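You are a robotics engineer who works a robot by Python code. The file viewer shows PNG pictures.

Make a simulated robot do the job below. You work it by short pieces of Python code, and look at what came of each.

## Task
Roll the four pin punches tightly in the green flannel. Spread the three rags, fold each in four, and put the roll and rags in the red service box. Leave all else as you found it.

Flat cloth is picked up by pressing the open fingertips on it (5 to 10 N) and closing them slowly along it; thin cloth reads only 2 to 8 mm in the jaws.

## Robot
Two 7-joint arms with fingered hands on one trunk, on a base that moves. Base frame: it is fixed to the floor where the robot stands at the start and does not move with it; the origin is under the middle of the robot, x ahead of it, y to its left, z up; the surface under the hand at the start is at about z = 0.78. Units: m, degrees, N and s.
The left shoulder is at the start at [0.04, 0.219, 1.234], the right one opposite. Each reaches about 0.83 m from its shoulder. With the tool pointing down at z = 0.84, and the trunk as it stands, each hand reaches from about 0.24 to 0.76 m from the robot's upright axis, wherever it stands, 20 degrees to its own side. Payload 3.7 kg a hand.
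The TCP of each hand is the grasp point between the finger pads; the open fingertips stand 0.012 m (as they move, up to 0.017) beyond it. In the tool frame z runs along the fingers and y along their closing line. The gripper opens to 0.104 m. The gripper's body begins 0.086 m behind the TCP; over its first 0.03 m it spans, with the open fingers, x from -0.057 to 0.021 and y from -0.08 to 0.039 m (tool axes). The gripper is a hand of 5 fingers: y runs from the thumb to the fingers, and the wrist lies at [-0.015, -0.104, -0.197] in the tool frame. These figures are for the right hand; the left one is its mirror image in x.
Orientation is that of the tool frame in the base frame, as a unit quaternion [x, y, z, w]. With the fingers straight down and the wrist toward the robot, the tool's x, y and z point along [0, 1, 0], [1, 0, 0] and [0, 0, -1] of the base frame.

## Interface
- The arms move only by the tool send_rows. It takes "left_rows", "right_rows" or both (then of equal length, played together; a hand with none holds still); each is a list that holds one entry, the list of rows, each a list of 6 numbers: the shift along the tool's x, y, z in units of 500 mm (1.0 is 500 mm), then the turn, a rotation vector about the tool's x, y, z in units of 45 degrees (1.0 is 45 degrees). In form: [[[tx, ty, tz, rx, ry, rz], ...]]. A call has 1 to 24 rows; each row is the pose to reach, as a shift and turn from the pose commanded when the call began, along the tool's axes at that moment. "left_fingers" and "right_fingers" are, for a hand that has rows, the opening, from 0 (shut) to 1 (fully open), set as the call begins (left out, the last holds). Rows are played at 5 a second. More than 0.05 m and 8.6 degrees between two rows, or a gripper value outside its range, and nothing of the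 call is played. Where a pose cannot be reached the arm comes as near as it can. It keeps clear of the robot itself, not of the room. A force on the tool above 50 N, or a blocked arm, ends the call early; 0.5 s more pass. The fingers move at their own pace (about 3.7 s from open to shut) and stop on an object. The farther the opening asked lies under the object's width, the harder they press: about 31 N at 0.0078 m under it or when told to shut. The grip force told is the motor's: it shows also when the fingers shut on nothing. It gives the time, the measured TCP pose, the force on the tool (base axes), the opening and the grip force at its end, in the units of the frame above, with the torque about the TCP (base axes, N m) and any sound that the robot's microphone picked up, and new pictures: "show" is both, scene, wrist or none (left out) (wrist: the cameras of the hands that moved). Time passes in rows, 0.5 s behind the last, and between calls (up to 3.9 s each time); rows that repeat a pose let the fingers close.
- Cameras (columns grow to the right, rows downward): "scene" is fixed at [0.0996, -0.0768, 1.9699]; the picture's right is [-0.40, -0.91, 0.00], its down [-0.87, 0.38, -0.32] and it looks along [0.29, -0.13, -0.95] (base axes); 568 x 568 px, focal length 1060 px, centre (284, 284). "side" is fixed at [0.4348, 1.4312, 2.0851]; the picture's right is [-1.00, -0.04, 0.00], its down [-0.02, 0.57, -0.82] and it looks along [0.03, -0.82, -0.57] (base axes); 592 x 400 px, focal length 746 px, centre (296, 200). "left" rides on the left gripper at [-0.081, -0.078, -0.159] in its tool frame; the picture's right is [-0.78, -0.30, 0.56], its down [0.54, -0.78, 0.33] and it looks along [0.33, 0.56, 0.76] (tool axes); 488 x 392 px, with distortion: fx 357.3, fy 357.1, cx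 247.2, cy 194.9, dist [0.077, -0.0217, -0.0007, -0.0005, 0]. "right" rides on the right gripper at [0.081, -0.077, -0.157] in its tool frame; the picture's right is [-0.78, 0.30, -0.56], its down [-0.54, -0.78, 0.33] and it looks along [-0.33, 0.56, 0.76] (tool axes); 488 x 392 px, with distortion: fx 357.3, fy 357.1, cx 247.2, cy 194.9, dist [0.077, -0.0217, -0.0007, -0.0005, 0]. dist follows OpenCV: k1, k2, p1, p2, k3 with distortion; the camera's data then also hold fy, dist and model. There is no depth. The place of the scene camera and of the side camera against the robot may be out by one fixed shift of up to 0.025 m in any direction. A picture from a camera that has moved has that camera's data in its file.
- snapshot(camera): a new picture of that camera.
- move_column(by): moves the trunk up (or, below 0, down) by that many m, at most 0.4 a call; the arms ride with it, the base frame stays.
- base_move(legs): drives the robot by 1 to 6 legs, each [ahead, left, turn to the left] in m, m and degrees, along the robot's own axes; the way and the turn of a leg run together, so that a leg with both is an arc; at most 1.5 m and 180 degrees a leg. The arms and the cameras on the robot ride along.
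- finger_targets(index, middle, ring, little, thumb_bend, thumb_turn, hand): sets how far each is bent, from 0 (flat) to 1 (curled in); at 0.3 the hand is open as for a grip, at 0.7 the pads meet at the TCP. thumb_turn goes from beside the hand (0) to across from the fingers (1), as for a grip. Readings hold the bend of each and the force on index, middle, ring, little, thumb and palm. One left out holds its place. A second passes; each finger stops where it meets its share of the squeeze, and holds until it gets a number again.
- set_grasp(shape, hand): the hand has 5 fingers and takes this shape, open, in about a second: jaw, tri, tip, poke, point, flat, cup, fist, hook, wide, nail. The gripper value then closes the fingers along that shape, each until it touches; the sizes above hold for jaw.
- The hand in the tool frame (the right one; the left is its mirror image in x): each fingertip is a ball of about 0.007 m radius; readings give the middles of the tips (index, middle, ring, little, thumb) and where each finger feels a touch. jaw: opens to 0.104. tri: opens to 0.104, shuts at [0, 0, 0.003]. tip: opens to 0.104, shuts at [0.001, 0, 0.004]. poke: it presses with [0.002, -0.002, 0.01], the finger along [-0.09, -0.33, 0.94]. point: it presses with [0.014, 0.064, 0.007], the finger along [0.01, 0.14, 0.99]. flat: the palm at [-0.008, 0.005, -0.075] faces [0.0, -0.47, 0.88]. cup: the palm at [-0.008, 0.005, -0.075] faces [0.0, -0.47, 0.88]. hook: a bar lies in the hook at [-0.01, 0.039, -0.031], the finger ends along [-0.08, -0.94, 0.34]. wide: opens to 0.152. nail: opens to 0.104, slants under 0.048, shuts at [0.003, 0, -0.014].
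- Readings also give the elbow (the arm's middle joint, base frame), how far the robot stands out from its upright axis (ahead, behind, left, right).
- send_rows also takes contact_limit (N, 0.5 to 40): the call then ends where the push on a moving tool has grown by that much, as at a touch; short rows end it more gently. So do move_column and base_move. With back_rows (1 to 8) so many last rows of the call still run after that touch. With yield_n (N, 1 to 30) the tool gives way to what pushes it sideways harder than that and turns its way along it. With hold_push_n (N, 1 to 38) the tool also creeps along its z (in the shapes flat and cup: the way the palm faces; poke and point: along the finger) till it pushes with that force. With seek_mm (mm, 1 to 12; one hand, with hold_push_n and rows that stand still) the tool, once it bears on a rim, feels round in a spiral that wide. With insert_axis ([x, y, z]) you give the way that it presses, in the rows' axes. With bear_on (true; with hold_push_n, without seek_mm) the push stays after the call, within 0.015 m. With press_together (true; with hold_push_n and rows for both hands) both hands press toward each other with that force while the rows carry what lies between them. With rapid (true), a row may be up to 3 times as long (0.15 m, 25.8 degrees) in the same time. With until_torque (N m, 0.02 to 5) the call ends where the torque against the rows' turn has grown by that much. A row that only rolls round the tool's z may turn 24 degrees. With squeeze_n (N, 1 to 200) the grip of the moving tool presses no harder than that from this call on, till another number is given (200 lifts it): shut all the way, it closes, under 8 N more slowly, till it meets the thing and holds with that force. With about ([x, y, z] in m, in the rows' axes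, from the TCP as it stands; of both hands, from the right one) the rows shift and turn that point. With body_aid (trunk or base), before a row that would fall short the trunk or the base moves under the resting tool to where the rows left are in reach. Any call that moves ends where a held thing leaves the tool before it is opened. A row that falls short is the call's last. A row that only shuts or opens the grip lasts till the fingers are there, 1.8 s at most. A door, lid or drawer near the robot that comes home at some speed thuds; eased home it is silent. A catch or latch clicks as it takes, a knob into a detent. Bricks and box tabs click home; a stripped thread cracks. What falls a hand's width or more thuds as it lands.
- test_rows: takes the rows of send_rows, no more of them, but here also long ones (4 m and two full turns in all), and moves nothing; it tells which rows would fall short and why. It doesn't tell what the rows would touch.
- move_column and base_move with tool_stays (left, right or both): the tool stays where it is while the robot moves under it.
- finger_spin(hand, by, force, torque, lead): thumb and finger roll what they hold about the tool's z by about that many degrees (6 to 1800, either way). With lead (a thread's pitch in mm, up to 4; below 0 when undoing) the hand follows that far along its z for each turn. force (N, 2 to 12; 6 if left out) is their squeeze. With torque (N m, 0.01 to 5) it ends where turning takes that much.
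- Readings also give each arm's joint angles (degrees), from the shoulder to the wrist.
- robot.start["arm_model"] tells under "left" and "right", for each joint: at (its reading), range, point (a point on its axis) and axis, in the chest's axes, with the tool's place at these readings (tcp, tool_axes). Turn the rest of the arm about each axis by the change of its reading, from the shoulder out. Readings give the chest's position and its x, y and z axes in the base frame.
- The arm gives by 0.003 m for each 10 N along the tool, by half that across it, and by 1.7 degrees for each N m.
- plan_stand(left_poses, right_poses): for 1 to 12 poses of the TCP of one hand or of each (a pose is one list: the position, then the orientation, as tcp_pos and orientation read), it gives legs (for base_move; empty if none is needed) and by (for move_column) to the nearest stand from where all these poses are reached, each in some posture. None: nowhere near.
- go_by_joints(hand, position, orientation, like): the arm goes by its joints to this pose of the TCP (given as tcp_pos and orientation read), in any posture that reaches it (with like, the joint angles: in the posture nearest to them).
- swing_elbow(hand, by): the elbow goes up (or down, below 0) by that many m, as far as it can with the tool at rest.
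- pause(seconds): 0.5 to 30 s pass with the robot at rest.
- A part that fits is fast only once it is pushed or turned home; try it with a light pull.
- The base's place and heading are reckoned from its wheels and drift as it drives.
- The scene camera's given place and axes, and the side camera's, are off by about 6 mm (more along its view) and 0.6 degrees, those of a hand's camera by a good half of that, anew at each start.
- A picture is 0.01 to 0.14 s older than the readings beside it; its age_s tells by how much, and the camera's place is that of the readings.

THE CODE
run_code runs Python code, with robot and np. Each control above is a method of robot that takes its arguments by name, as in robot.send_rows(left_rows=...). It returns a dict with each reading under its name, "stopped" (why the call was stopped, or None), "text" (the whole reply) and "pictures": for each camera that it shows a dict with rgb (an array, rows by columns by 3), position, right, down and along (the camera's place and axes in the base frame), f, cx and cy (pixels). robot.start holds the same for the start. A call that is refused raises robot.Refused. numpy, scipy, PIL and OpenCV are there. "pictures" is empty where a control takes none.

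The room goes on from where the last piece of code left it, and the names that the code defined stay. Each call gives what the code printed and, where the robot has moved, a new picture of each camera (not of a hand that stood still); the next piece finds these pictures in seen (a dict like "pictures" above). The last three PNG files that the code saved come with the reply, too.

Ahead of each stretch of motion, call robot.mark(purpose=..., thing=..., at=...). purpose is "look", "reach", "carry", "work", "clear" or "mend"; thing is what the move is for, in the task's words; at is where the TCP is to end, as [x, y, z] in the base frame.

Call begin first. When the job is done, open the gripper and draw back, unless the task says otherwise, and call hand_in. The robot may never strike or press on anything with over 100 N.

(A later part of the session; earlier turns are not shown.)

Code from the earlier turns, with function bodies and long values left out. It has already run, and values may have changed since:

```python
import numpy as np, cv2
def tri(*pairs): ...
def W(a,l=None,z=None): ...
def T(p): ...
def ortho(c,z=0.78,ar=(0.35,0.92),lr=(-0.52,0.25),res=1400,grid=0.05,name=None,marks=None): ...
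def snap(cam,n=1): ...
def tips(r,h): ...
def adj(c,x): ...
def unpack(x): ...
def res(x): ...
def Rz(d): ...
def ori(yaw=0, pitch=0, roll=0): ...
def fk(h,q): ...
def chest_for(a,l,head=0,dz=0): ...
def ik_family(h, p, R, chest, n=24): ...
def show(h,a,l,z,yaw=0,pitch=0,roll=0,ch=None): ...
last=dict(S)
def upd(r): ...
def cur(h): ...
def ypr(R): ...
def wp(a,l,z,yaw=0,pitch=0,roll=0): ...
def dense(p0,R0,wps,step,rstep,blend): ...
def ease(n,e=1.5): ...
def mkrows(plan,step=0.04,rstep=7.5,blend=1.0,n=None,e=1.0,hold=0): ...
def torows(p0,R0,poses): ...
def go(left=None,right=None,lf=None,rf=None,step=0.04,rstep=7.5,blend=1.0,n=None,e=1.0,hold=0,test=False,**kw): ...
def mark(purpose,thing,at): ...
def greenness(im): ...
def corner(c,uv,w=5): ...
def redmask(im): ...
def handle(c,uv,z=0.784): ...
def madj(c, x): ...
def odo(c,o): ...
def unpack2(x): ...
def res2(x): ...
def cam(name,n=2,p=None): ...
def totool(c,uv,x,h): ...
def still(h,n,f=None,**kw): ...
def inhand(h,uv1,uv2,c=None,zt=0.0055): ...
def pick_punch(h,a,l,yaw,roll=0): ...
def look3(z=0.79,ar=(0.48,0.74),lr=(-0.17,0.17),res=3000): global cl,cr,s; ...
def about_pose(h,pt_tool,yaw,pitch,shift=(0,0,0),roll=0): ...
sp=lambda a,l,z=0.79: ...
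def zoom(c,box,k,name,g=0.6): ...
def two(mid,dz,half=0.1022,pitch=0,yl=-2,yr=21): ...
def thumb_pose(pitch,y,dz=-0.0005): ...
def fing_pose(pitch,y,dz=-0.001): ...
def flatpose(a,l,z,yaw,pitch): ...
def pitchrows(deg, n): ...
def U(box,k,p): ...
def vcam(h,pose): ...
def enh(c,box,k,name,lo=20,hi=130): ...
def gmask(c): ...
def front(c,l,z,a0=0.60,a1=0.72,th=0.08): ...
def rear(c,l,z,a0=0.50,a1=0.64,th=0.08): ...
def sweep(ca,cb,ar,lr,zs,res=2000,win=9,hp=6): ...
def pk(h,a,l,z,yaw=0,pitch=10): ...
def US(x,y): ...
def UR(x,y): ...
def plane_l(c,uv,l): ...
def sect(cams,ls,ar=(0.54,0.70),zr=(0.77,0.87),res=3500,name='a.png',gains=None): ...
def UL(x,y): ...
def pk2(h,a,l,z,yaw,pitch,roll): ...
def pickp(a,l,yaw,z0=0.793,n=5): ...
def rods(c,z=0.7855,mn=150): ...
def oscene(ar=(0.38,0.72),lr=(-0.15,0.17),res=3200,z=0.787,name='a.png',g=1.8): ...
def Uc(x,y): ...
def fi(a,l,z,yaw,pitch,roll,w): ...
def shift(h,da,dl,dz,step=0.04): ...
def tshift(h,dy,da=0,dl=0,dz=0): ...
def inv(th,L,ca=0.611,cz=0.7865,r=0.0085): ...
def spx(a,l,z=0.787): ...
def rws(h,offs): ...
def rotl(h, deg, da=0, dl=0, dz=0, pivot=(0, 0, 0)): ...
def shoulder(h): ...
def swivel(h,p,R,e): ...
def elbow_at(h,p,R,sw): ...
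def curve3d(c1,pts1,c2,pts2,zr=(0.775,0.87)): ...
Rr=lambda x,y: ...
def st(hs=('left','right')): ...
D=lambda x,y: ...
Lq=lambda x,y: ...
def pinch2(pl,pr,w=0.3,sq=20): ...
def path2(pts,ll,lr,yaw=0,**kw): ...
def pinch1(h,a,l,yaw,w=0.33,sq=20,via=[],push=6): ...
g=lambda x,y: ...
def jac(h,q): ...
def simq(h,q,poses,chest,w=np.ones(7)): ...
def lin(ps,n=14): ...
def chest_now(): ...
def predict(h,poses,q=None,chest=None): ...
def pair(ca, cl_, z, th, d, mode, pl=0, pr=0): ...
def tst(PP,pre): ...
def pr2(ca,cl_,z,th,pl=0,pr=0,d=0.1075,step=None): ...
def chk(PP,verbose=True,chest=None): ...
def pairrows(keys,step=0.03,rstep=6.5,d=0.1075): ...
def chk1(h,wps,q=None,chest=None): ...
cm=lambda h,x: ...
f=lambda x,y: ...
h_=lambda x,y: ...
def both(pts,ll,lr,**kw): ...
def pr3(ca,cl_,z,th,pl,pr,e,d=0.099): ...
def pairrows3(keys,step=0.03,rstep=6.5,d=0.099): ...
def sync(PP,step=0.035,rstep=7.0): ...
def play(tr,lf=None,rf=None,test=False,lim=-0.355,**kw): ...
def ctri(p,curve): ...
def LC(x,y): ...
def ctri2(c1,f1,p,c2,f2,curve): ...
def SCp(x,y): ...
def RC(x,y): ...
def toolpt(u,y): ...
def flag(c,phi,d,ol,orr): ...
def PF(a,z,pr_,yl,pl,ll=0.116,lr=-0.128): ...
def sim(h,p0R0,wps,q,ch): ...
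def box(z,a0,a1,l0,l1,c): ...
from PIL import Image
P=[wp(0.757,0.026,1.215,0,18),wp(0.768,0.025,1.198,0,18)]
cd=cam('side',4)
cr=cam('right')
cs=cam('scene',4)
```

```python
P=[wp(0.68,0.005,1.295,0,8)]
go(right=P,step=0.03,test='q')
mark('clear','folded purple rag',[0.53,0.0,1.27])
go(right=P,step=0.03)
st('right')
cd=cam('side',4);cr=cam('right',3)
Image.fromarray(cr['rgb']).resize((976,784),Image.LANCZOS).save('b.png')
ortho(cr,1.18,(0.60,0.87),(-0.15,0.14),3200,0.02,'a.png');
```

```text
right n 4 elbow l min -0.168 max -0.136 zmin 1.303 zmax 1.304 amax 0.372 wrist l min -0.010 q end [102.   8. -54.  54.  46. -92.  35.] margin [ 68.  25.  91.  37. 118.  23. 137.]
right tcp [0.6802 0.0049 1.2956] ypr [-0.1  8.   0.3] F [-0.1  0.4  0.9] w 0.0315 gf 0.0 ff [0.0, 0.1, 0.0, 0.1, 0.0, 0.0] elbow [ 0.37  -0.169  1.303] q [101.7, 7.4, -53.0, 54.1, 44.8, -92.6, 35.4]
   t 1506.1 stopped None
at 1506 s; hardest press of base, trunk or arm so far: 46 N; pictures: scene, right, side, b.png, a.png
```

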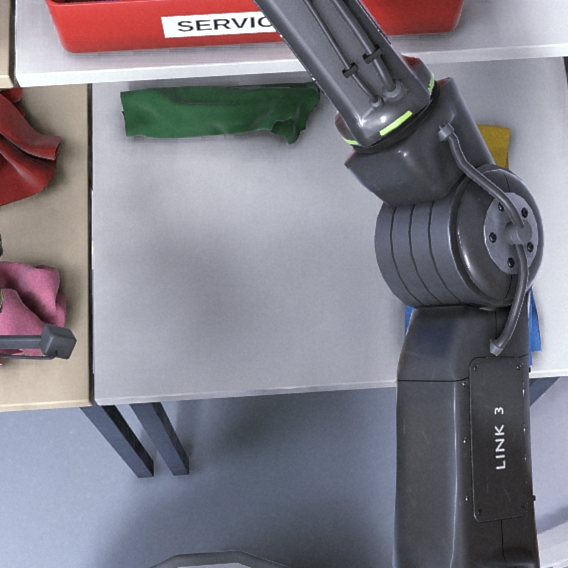

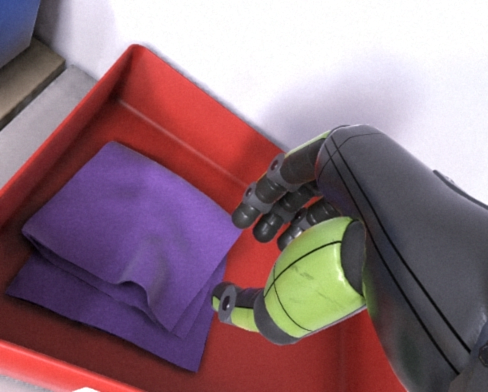

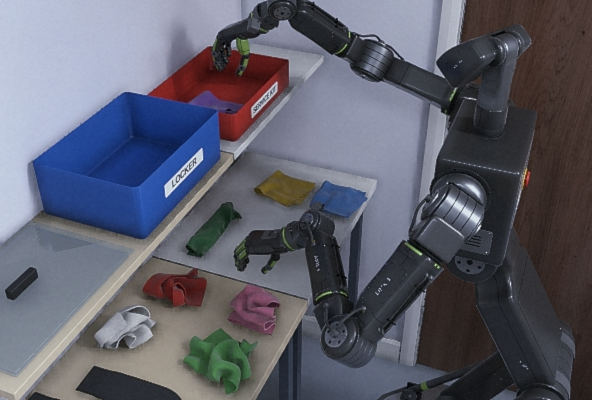

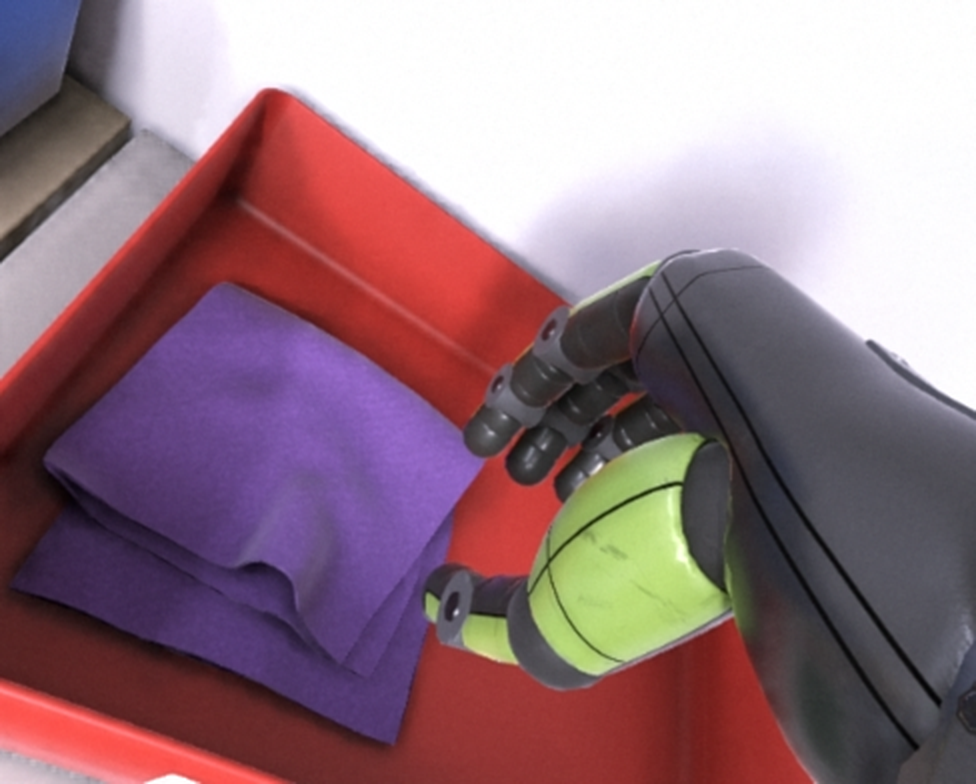

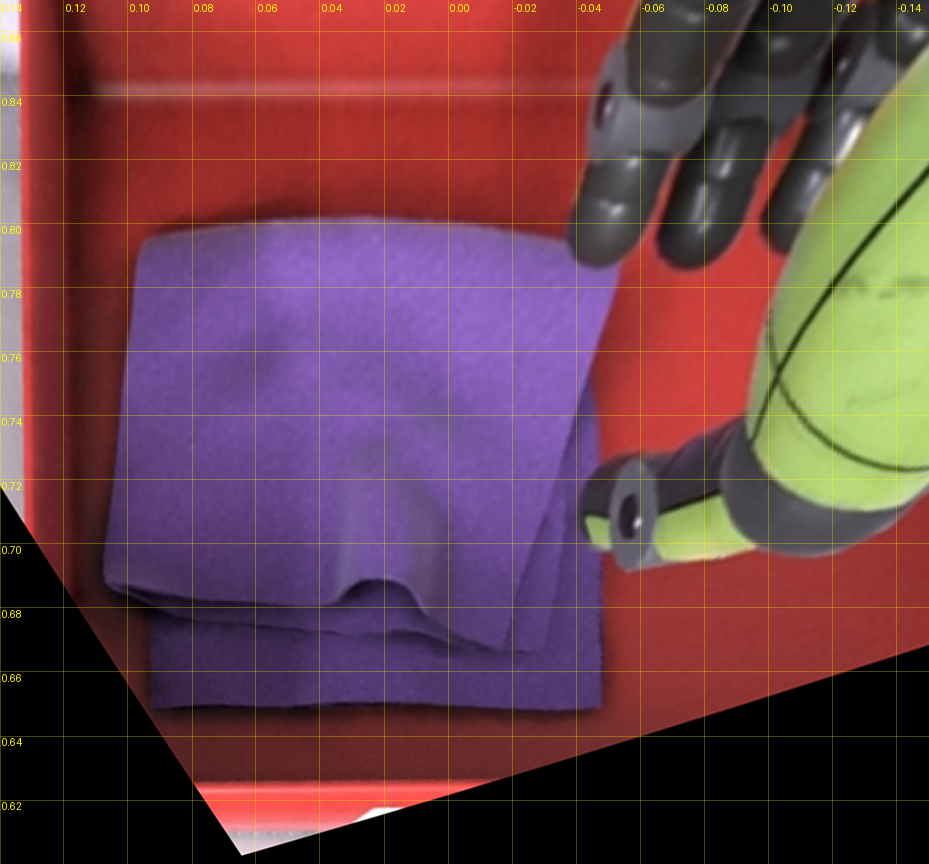

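```python
chk1('right',[wp(0.70,0.03,1.26,45,0),wp(0.705,0.035,1.19,75,0),wp(0.68,0.025,1.19,75,0)])
print()
chk1('right',[wp(0.70,0.03,1.26,30,0),wp(0.705,0.035,1.19,55,0),wp(0.68,0.025,1.19,55,0)])
print()
chk1('right',[wp(0.72,0.06,1.24,0,-5),wp(0.72,0.06,1.19,0,-5),wp(0.69,0.06,1.19,0,-5)])
print(tips(last,'right'))
```

```text
right [0.7  0.03 1.26] [111.  -7. -44.   3.  66. -81. -30.] elbow [ 0.35  -0.091  1.352] min l -0.167 wrist [ 0.623 -0.054  1.453] mg 1.0
right [0.705 0.035 1.19 ] [105.  -5. -40.   3.  70. -86. -53.] elbow [ 0.362 -0.1    1.323] min l -0.100 wrist [ 0.645 -0.07   1.396] mg 1.0
right [0.68  0.025 1.19 ] [104.  -5. -39.   3.  72. -89. -60.] elbow [ 0.365 -0.104  1.317] min l -0.104 wrist [ 0.649 -0.077  1.384] mg 1.0

right [0.7  0.03 1.26] [108.  -5. -47.  15.  60. -81. -11.] elbow [ 0.358 -0.102  1.336] min l -0.167 wrist [ 0.617 -0.035  1.457] mg 13.0
right [0.705 0.035 1.19 ] [102.  -4. -41.  10.  67. -80. -39.] elbow [ 0.368 -0.105  1.307] min l -0.105 wrist [ 0.646 -0.059  1.387] mg 8.0
right [0.68  0.025 1.19 ] [ 94.   4. -41.  33.  67. -86. -30.] elbow [ 0.379 -0.149  1.263] min l -0.149 wrist [ 0.632 -0.069  1.387] mg 8.0

right [0.72 0.06 1.24] [111. -15. -53.   2.  47. -79.  19.] elbow [ 0.339 -0.043  1.346] min l -0.167 wrist [0.606 0.032 1.443] mg 0.0
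right [0.72 0.06 1.19] [107. -16. -53.   2.  47. -77.  20.] elbow [ 0.346 -0.039  1.324] min l -0.042 wrist [0.618 0.041 1.4  ] mg 0.0
right [0.69 0.06 1.19] [113. -24. -51. -17.  50. -70.  12.] elbow [0.317 0.002 1.348] min l -0.039 wrist [0.603 0.045 1.396] mg -19.0
[[ 0.6634 -0.2343  1.295 ]
 [ 0.6578 -0.2499  1.2949]
 [ 0.652  -0.2646  1.2985]
 [ 0.6466 -0.2784  1.3104]
 [ 0.6177 -0.2234  1.2891]]
at 1506 s; hardest press of base, trunk or arm so far: 46 N; pictures: none, as the robot has not moved
```

```python
p,R=cur('right');tp=tips(last,'right');print(((tp-p)@R).round(4))
def tipoff(w):  # thumb, middle finger in the tool frame at opening w (0..1)
    return np.array([0,-0.008-0.052*w,0.004]),np.array([-0.011,0.007+0.052*w,0.006])
def wpt(a,l,z,yaw,pitch,off,roll=0):
    R=ori(yaw,pitch,roll);return (W(a,l,z)-R@off,R)
th,fi=tipoff(0.6)
for w_ in [wpt(0.703,-0.002,1.187,5,9,th),wpt(0.68,-0.02,1.187,5,9,th),wpt(0.715,0.065,1.187,10,16,th)]:
    print(T(w_[0]).round(3),T(w_[0]+w_[1]@fi).round(3),T(w_[0]+w_[1]@np.array([0,-0.062,-0.086])).round(3))
chk1('right',[wpt(0.703,-0.002,1.187,5,9,th),wpt(0.68,-0.02,1.187,5,9,th),wpt(0.715,0.065,1.187,10,16,th),wpt(0.69,0.065,1.187,10,16,th)])
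```

```text
[[ 0.0056  0.023   0.0039]
 [-0.011   0.0232  0.0039]
 [-0.0268  0.0234  0.0002]
 [-0.0415  0.0248 -0.0117]
 [-0.0002 -0.024   0.0032]]
[0.741 0.001 1.197] [ 0.78  -0.006  1.197] [ 0.667 -0.005  1.272]
[ 0.718 -0.017  1.197] [ 0.757 -0.024  1.197] [ 0.644 -0.023  1.272]
[0.751 0.071 1.202] [0.791 0.067 1.206] [0.669 0.057 1.267]
right [0.741 0.001 1.197] [ 93.   7. -55.  45.  44. -75.  27.] elbow [ 0.379 -0.161  1.253] min l -0.168 wrist [ 0.609 -0.025  1.376] mg 23.0
right [ 0.718 -0.017  1.197] [ 90.  13. -54.  58.  44. -80.  31.] elbow [ 0.377 -0.196  1.238] min l -0.196 wrist [ 0.586 -0.043  1.376] mg 30.0
right [0.751 0.071 1.202] [ 92.   0. -56.  43.  40. -67.  29.] elbow [ 0.379 -0.126  1.251] min l -0.196 wrist [0.601 0.03  1.362] mg 23.0
right [0.726 0.071 1.202] [ 90.   4. -56.  55.  39. -72.  34.] elbow [ 0.381 -0.15   1.237] min l -0.150 wrist [0.576 0.03  1.362] mg 23.0
at 1506 s; hardest press of base, trunk or arm so far: 46 N; pictures: none, as the robot has not moved
```

```python
mark('work','smooth the folded purple rag',[0.741,0.001,1.197])
go(right=[wpt(0.70,-0.002,1.245,4,9,th),wpt(0.703,-0.002,1.202,5,9,th)],rf=0.6,step=0.025)
st('right')
go(right=[wpt(0.703,-0.002,1.178,5,9,th)],step=0.004,contact_limit=2)
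st('right');print(T(tips(last,'right').T).T.round(4))
cr=cam('right',3)
Image.fromarray(cr['rgb']).resize((976,784),Image.LANCZOS).save('b.png')
ortho(cr,1.18,(0.60,0.87),(-0.15,0.14),3200,0.02,'a.png');
```

```text
right tcp [0.7404 0.0018 1.2116] ypr [ 5.2  8.9 -0.3] F [-0.3  0.3  1.2] w 0.0621 gf 0.1 ff [0.0, 0.0, 0.1, 0.0, 0.0, 0.0] elbow [ 0.377 -0.161  1.266] q [95.1, 6.1, -56.0, 44.2, 45.4, -76.2, 27.0]
   t 1507.7 stopped None
right tcp [0.7413 0.0013 1.1907] ypr [5.1 8.8 0.2] F [-0.2  0.   2.2] w 0.0621 gf 0.0 ff [0.0, 0.0, 0.0, 0.1, 0.0, 0.0] elbow [ 0.379 -0.168  1.251] q [92.3, 7.3, -56.0, 46.8, 44.6, -75.3, 28.3]
   t 1509.9 stopped stopped in row 7 (right hand): the force on the tool changed by as much as was asked; the commanded pose now lies on the row's line, as far along as the tool got
[[ 0.779   0.0104  1.1928]
 [ 0.7802 -0.0063  1.1922]
 [ 0.7823 -0.0219  1.1967]
 [ 0.7838 -0.0383  1.2091]
 [ 0.7037 -0.0016  1.1819]]
at 1510 s; hardest press of base, trunk or arm so far: 46 N; pictures: scene, right, side, b.png, a.png
```

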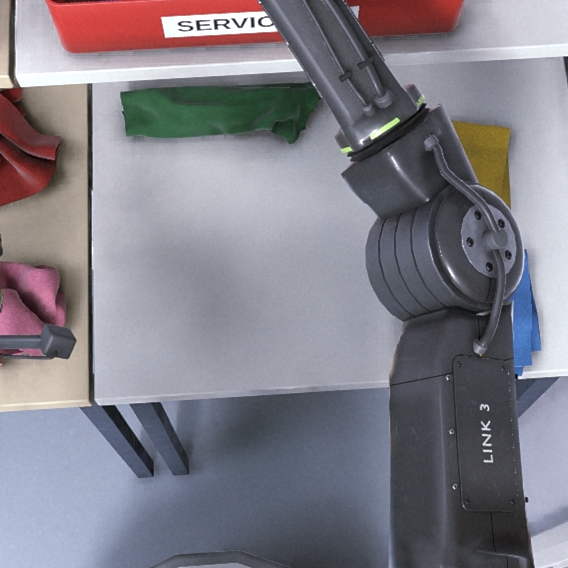

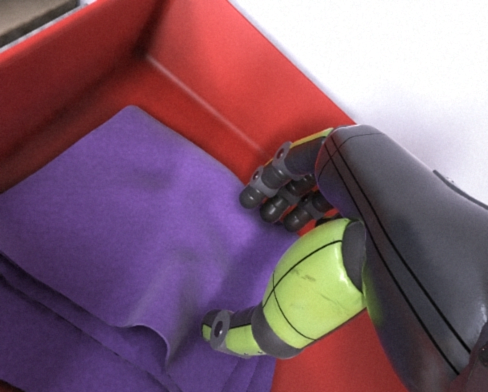

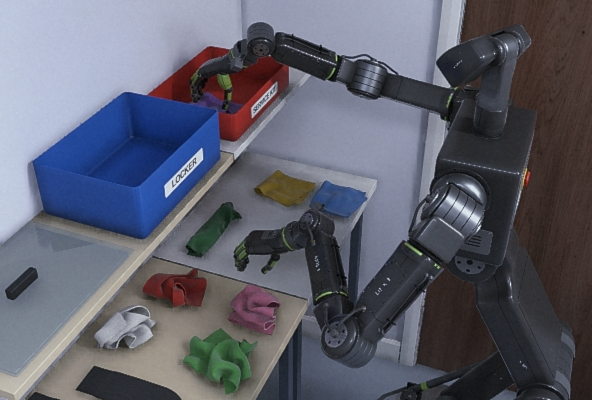

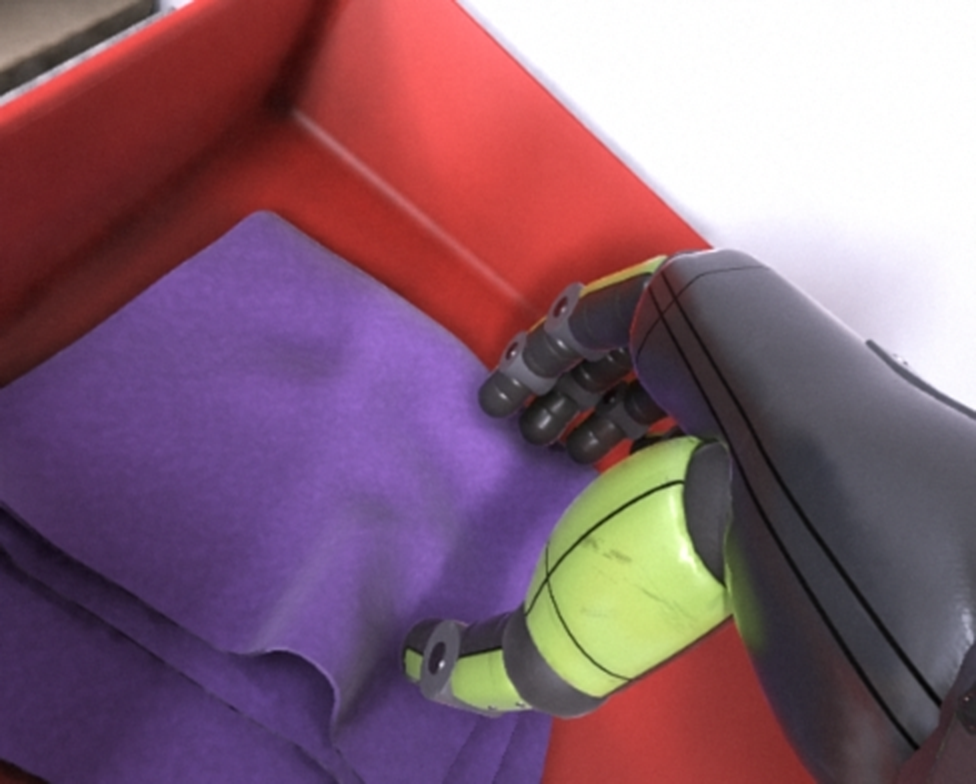

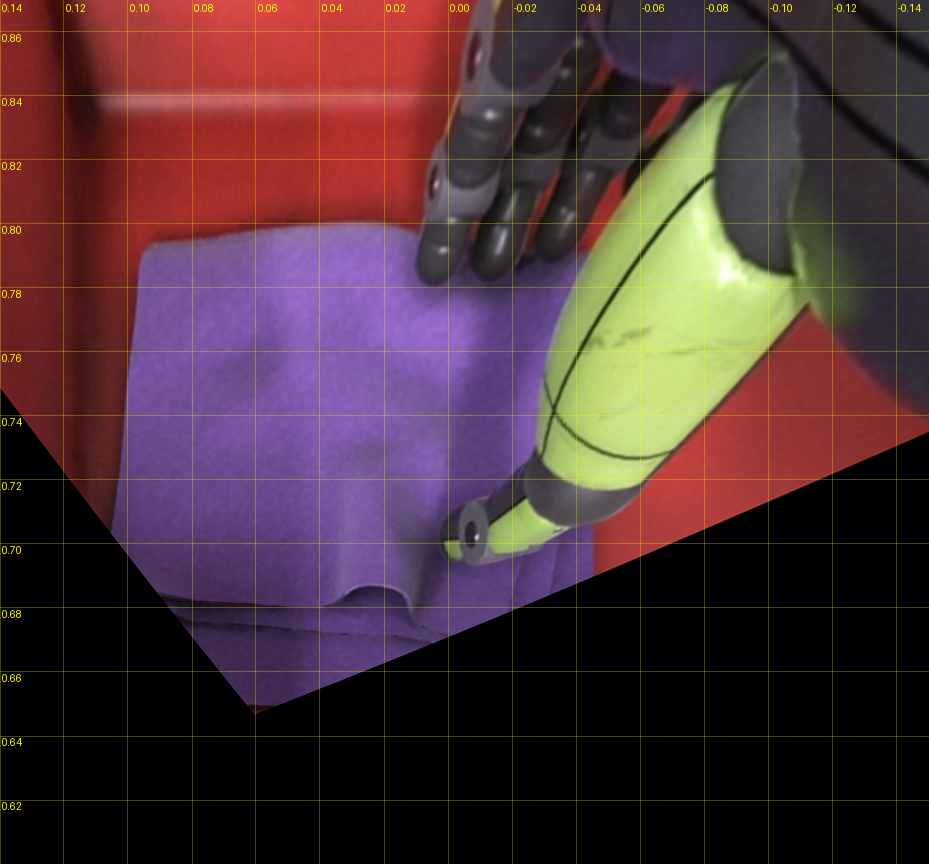

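```python
go(right=[wpt(0.694,-0.016,1.1806,5,9,th),wpt(0.68,-0.021,1.1806,5,9,th)],step=0.006)
st('right');print(T(tips(last,'right').T).T.round(4))
cr=cam('right',3)
Image.fromarray(cr['rgb']).resize((976,784),Image.LANCZOS).save('b.png')
ortho(cr,1.177,(0.60,0.87),(-0.15,0.14),3200,0.02,'a.png');
```

```text
right tcp [ 0.7178 -0.0178  1.1906] ypr [4.7 9.3 0.1] F [0.6 0.7 3.5] w 0.0624 gf 0.1 ff [0.0, 0.1, 0.0, 0.0, 0.1, 0.1] elbow [ 0.375 -0.204  1.234] q [89.3, 13.9, -55.3, 60.1, 44.1, -80.1, 32.6]
   t 1511.7 stopped None
[[ 0.7555 -0.009   1.193 ]
 [ 0.7565 -0.0256  1.1924]
 [ 0.7585 -0.0412  1.197 ]
 [ 0.7597 -0.0577  1.2094]
 [ 0.6802 -0.0204  1.1815]]
at 1512 s; hardest press of base, trunk or arm so far: 46 N; pictures: scene, right, side, b.png, a.png
```

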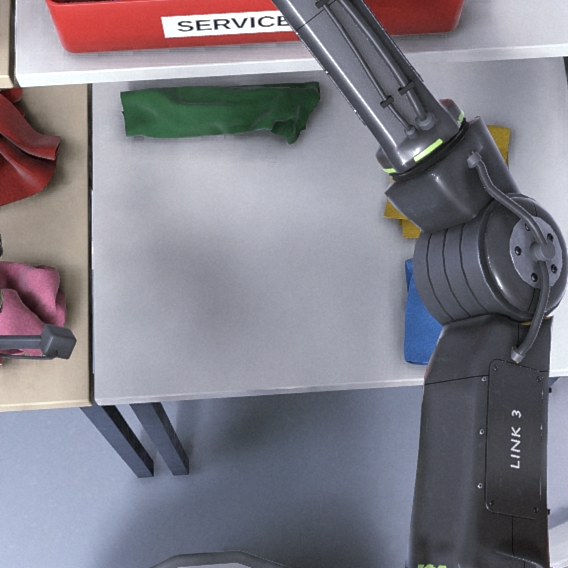

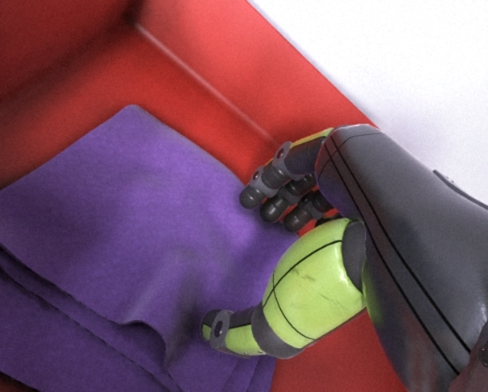

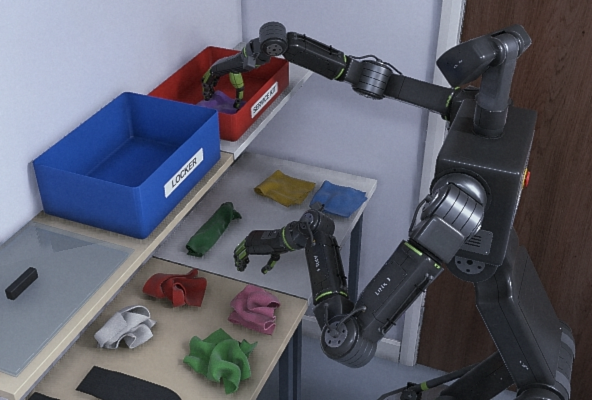

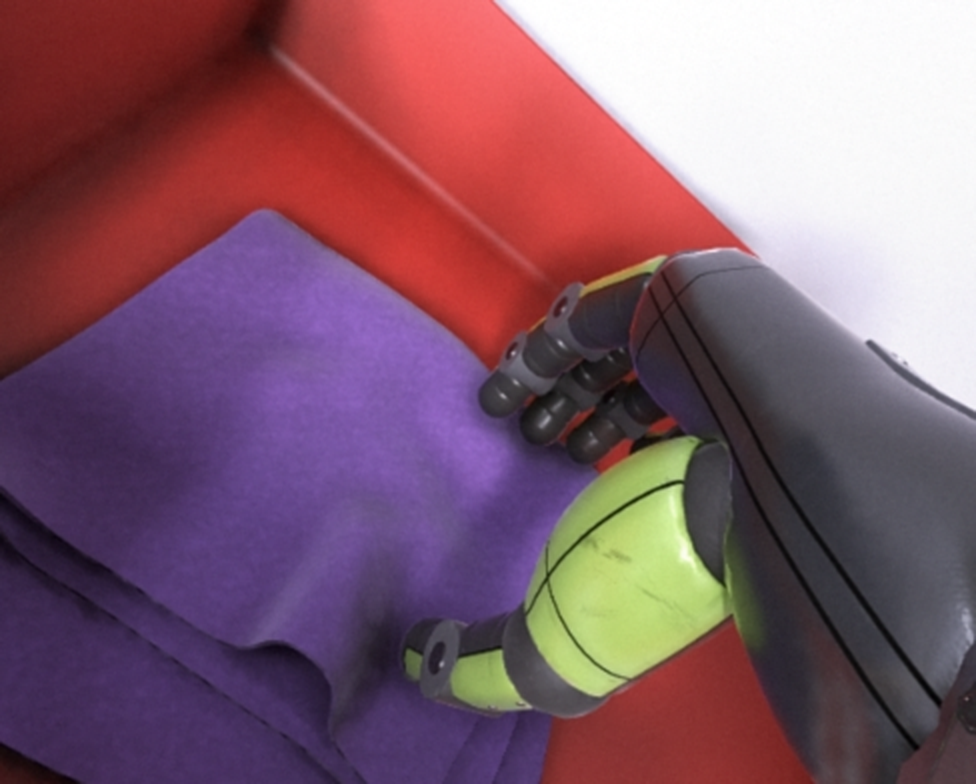

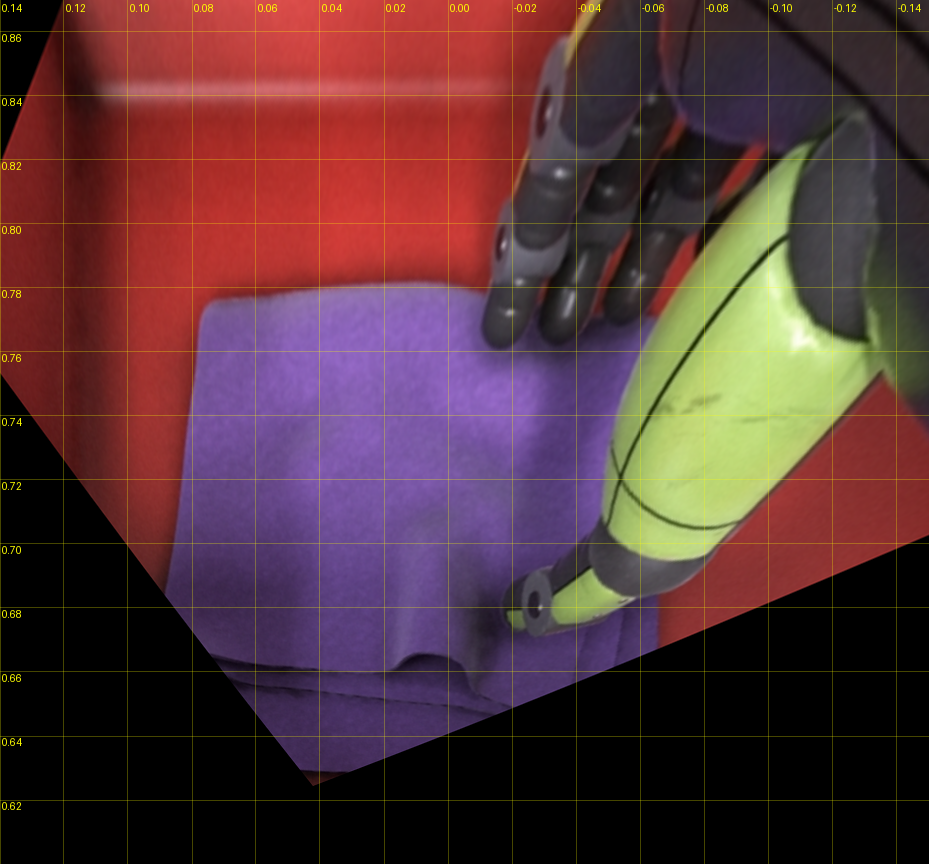

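```python
go(right=[wpt(0.68,-0.002,1.1806,5,9,th)],step=0.007)
st('right')
mark('clear','folded purple rag',[0.54,0.0,1.27])
go(right=[wpt(0.682,-0.002,1.22,4,9,th),wp(0.69,0.0,1.292,0,9)],rf=0.45,step=0.03)
st('right')
cr=cam('right',3)
Image.fromarray(cr['rgb']).resize((976,784),Image.LANCZOS).save('b.png')
ortho(cr,1.177,(0.60,0.87),(-0.15,0.14),3200,0.02,'a.png');
```

```text
right tcp [0.7182 0.0009 1.1909] ypr [ 5.   8.9 -0.3] F [-0.3  0.2  1.7] w 0.0629 gf 0.0 ff [0.0, 0.0, 0.1, 0.0, 0.1, 0.1] elbow [ 0.377 -0.188  1.239] q [90.1, 10.9, -55.8, 57.5, 43.4, -80.2, 32.8]
   t 1512.8 stopped None
right tcp [0.6899 0.0001 1.2918] ypr [ 0.5  9.2 -0. ] F [0.3 0.2 1. ] w 0.0468 gf 0.1 ff [0.0, 0.0, 0.0, 0.1, 0.0, 0.0] elbow [ 0.37  -0.171  1.299] q [101.0, 7.7, -52.9, 53.5, 43.9, -90.4, 34.1]
   t 1514.3 stopped None
at 1514 s; hardest press of base, trunk or arm so far: 46 N; pictures: scene, right, side, b.png, a.png
```

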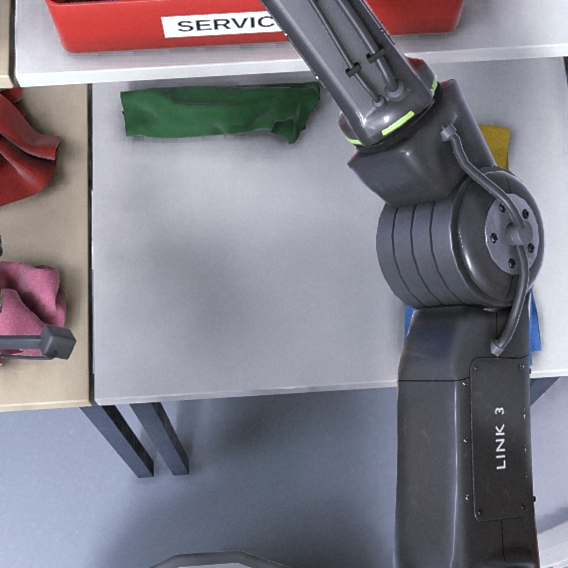

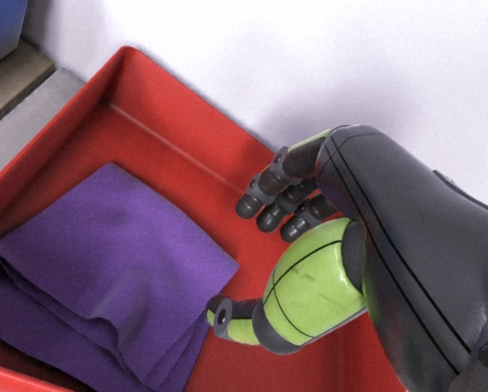

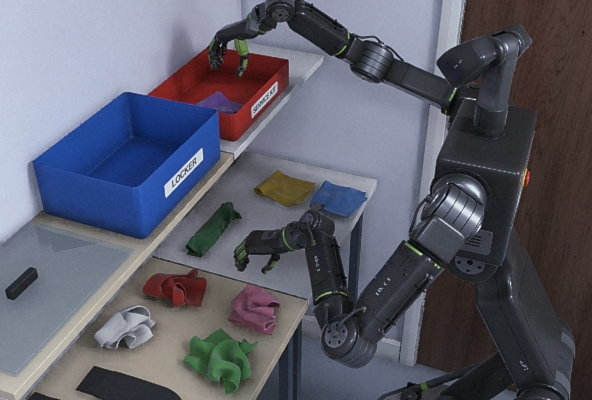

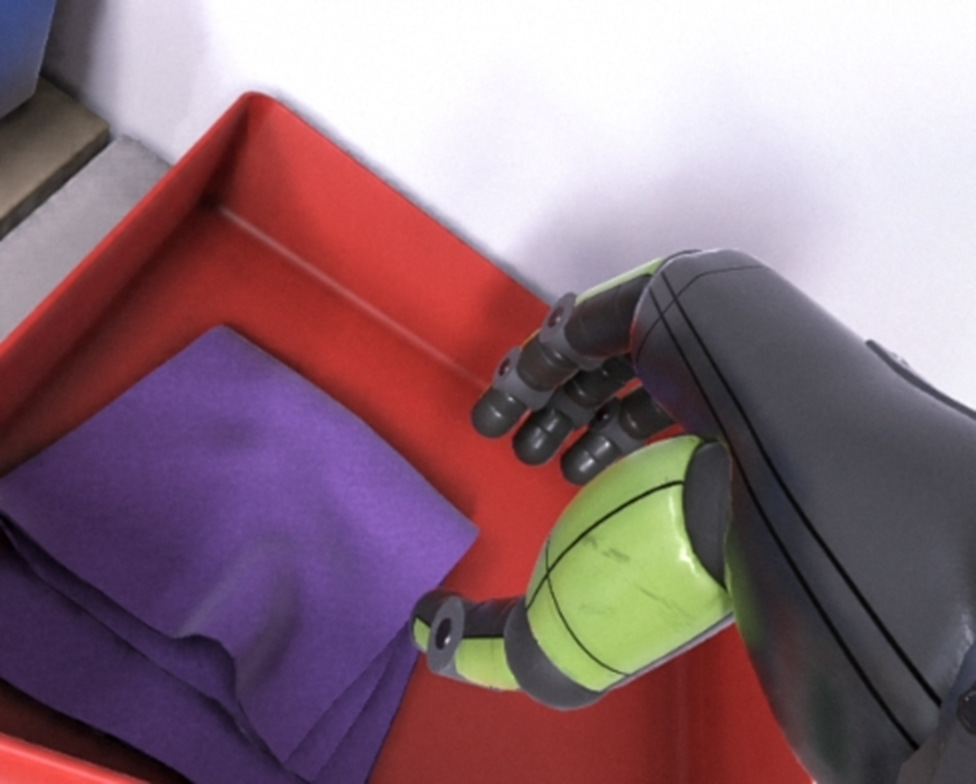

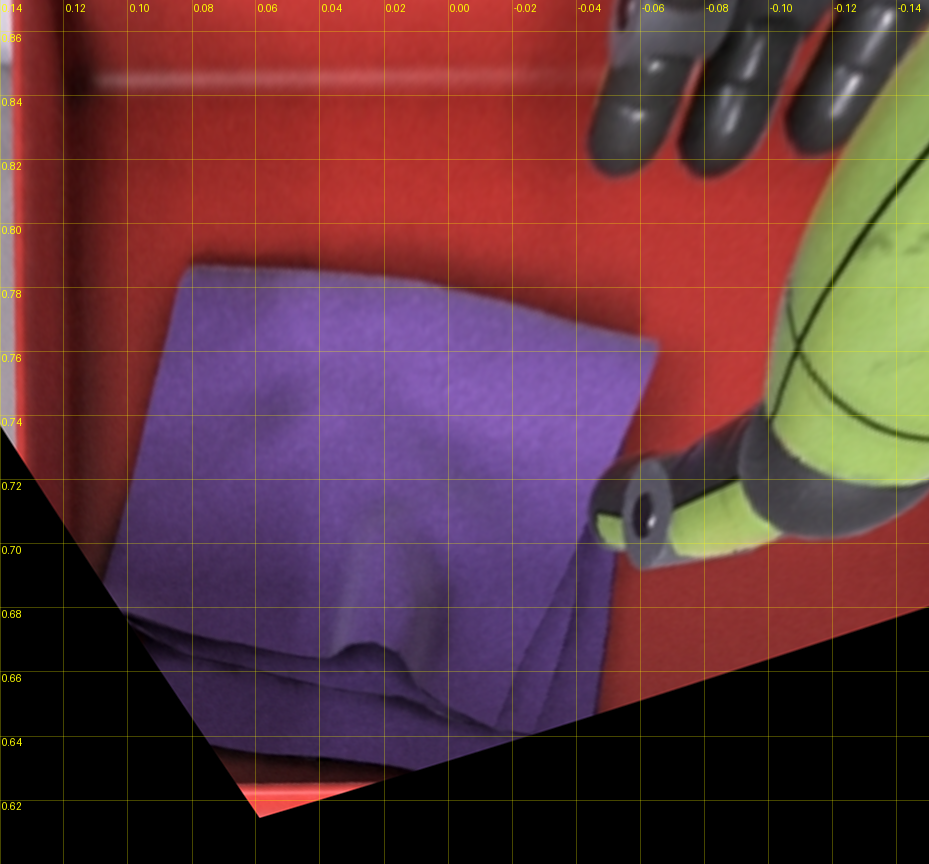

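```python
cs0=dict(cs);cs0['rgb']=np.array(Image.open('v_scene.png').convert('RGB').resize((568,568),Image.LANCZOS))
ortho(cs0,0.785,(0.38,0.76),(-0.40,-0.16),3200,0.02,'a.png')
im=np.array(Image.open('a.png')).astype(np.float32)/255
Image.fromarray((np.clip(im*1.35,0,1)*255).astype(np.uint8)).save('a.png')
```

```text
at 1514 s; hardest press of base, trunk or arm so far: 46 N; pictures: a.png
```

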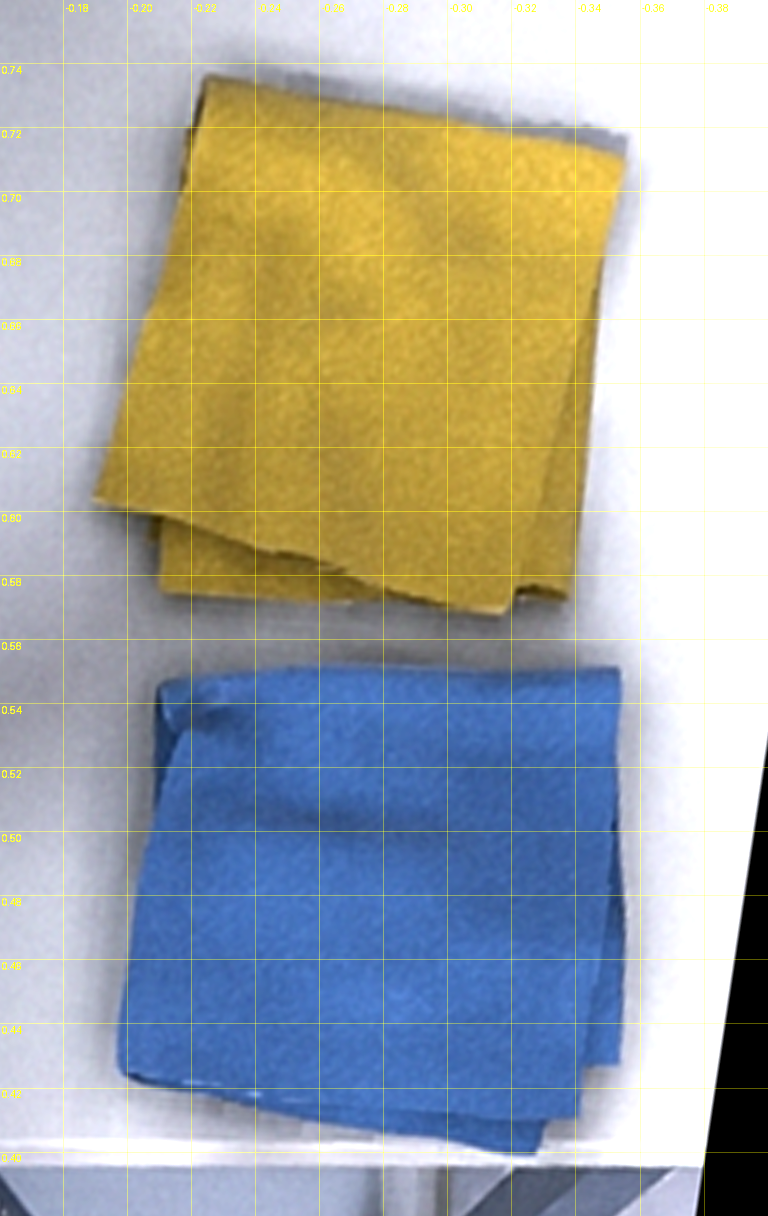

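```python
chk1('right',[wp(0.62,0.02,1.292,-5,22),wp(0.545,0.03,1.275,-10,42),wp(0.52,0.02,1.15,-10,36),wp(0.52,-0.02,1.05,-10,25)])
print()
chk1('right',[wp(0.62,0.02,1.292,0,22),wp(0.545,0.03,1.275,0,42),wp(0.52,0.02,1.15,0,36),wp(0.52,-0.02,1.05,0,25)])
```

```text
right [0.62  0.02  1.292] [  95.   15.  -56.   87.   34. -101.   55.] elbow [ 0.372 -0.207  1.266] min l -0.207 wrist [0.449 0.02  1.436] mg 14.0
right [0.545 0.03  1.275] [  92.   17.  -67.  116.   16. -114.   72.] elbow [ 0.372 -0.219  1.244] min l -0.221 wrist [0.336 0.052 1.352] mg 1.0
right [0.52 0.02 1.15] [  79.   22.  -75.  125.    9. -115.   81.] elbow [ 0.361 -0.241  1.173] min l -0.241 wrist [0.32  0.04  1.248] mg -1.0
right [ 0.52 -0.02  1.05] [  68.   31.  -76.  125.   12. -105.   84.] elbow [ 0.327 -0.291  1.127] min l -0.291 wrist [ 0.342 -0.004  1.185] mg -0.0

right [0.62  0.02  1.292] [ 94.  17. -54.  89.  37. -98.  52.] elbow [ 0.371 -0.217  1.26 ] min l -0.217 wrist [0.449 0.005 1.436] mg 17.0
right [0.545 0.03  1.275] [  88.   23.  -61.  120.   19. -104.   67.] elbow [ 0.364 -0.248  1.225] min l -0.248 wrist [0.335 0.015 1.352] mg 11.0
right [0.52 0.02 1.15] [  74.   28.  -70.  129.   11. -104.   75.] elbow [ 0.346 -0.273  1.157] min l -0.273 wrist [0.32  0.005 1.248] mg 10.0
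right [ 0.52 -0.02  1.05] [ 65.  37. -72. 128.  13. -94.  76.] elbow [ 0.307 -0.319  1.12 ] min l -0.319 wrist [ 0.342 -0.035  1.185] mg 11.0
at 1514 s; hardest press of base, trunk or arm so far: 46 N; pictures: none, as the robot has not moved
```

```python
mark('reach','folded blue rag',[0.532,-0.277,0.795])
go(right=[wp(0.62,0.02,1.295,0,22),wp(0.54,0.03,1.275,0,42),wp(0.515,0.02,1.14,0,35)],step=0.04)
st('right')
chk1('right',[wp(0.52,-0.02,1.05,0,25),wp(0.52,-0.18,0.93,-5,12),wp(0.53,-0.277,0.80,0,-3)])
```

```text
right tcp [0.5144 0.0207 1.1398] ypr [-0.2 34.8  0.1] F [-0.2  0.6  1. ] w 0.0468 gf 0.0 ff [0.0, 0.1, 0.0, 0.0, 0.0, 0.0] elbow [ 0.348 -0.273  1.16 ] q [75.8, 27.4, -72.0, 129.8, 12.1, -105.3, 77.3]
   t 1516.6 stopped None
right [ 0.52 -0.02  1.05] [ 67.  38. -74. 128.  14. -93.  78.] elbow [ 0.309 -0.321  1.128] min l -0.321 wrist [ 0.342 -0.035  1.185] mg 10.0
right [ 0.52 -0.18  0.93] [ 55.  63. -75. 120.  21. -66.  76.] elbow [ 0.204 -0.417  1.138] min l -0.417 wrist [ 0.376 -0.183  1.101] mg 16.0
right [ 0.53  -0.277  0.8  ] [ 53.  62. -82.  90.  44. -39.  50.] elbow [ 0.202 -0.415  1.129] min l -0.423 wrist [ 0.436 -0.292  1.002] mg 24.0
at 1517 s; hardest press of base, trunk or arm so far: 46 N; pictures: scene, right, side
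```

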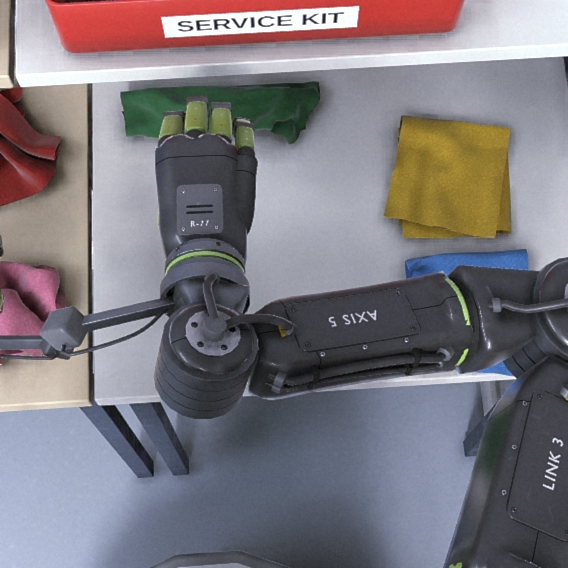

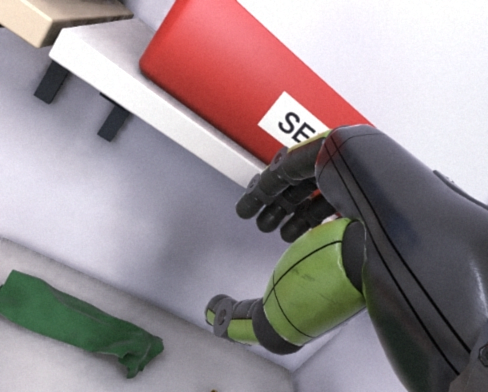

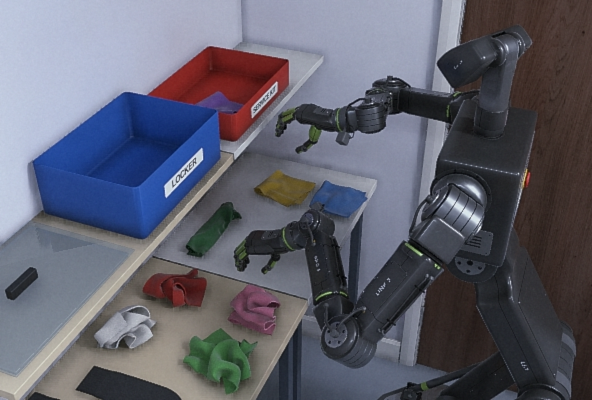

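```python
upd(robot.swing_elbow(hand='right',by=-0.15))
st('right')
chk1('right',[wp(0.52,-0.08,1.03,0,25),wp(0.525,-0.2,0.92,-3,12),wp(0.53,-0.277,0.80,0,-3)])
```

```text
right tcp [0.5146 0.0213 1.1403] ypr [-0.3 34.9  0.1] F [0.5 0.3 1.1] w 0.0468 gf 0.1 ff [0.1, 0.0, 0.0, 0.0, 0.0, 0.1] elbow [ 0.296 -0.175  1.013] q [44.8, 7.8, -42.0, 129.7, -13.7, -104.5, 38.2]
   t 1518.1 stopped None
right [ 0.52 -0.08  1.03] [ 26.  26. -29. 131.   1. -88.  38.] elbow [ 0.208 -0.276  0.976] min l -0.276 wrist [ 0.342 -0.095  1.165] mg 11.0
right [ 0.525 -0.2    0.92 ] [ 13.  40. -16. 117.  18. -72.  35.] elbow [ 0.141 -0.344  0.992] min l -0.344 wrist [ 0.381 -0.208  1.091] mg 13.0
right [ 0.53  -0.277  0.8  ] [ 16.  42. -19.  90.  35. -60.  18.] elbow [ 0.149 -0.355  1.004] min l -0.356 wrist [ 0.436 -0.292  1.002] mg 27.0
at 1518 s; hardest press of base, trunk or arm so far: 46 N; pictures: scene, side
```

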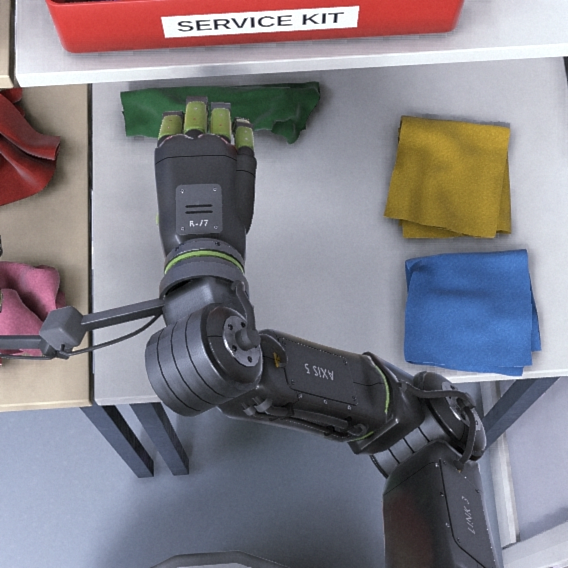

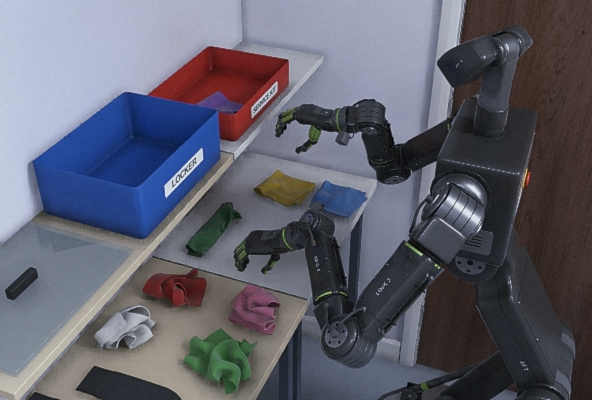

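```python
go(right=[wp(0.52,-0.13,0.97,0,18)],rf=0.4,step=0.04)
st('right')
upd(robot.swing_elbow(hand='right',by=-0.04))
st('right')
chk1('right',[wp(0.527,-0.23,0.89,0,8),wp(0.53,-0.277,0.80,0,-3)])
```

```text
right tcp [ 0.5193 -0.1297  0.9693] ypr [-0.1 17.9 -0.1] F [-0.2  0.2  0.9] w 0.0419 gf 0.1 ff [0.1, 0.0, 0.0, 0.1, 0.0, 0.1] elbow [ 0.168 -0.311  0.975] q [18.5, 32.3, -22.4, 126.2, 9.3, -80.5, 36.4]
   t 1520.5 stopped None
right tcp [ 0.5197 -0.1299  0.9695] ypr [-0.1 17.9 -0. ] F [0.1 0.4 1. ] w 0.0419 gf 0.1 ff [0.1, 0.0, 0.0, 0.1, 0.0, 0.1] elbow [ 0.156 -0.244  0.939] q [13.9, 18.4, -11.4, 126.2, 5.3, -82.4, 20.6]
   t 1521.7 stopped None
right [ 0.527 -0.23   0.89 ] [ 10.  28.  -1. 110.  22. -73.  12.] elbow [ 0.131 -0.294  0.955] min l -0.294 wrist [ 0.396 -0.245  1.071] mg 18.0
right [ 0.53  -0.277  0.8  ] [ 13.  29.  -3.  90.  28. -67.   4.] elbow [ 0.145 -0.301  0.962] min l -0.301 wrist [ 0.436 -0.292  1.002] mg 34.0
at 1522 s; hardest press of base, trunk or arm so far: 46 N; pictures: scene, right, side
```

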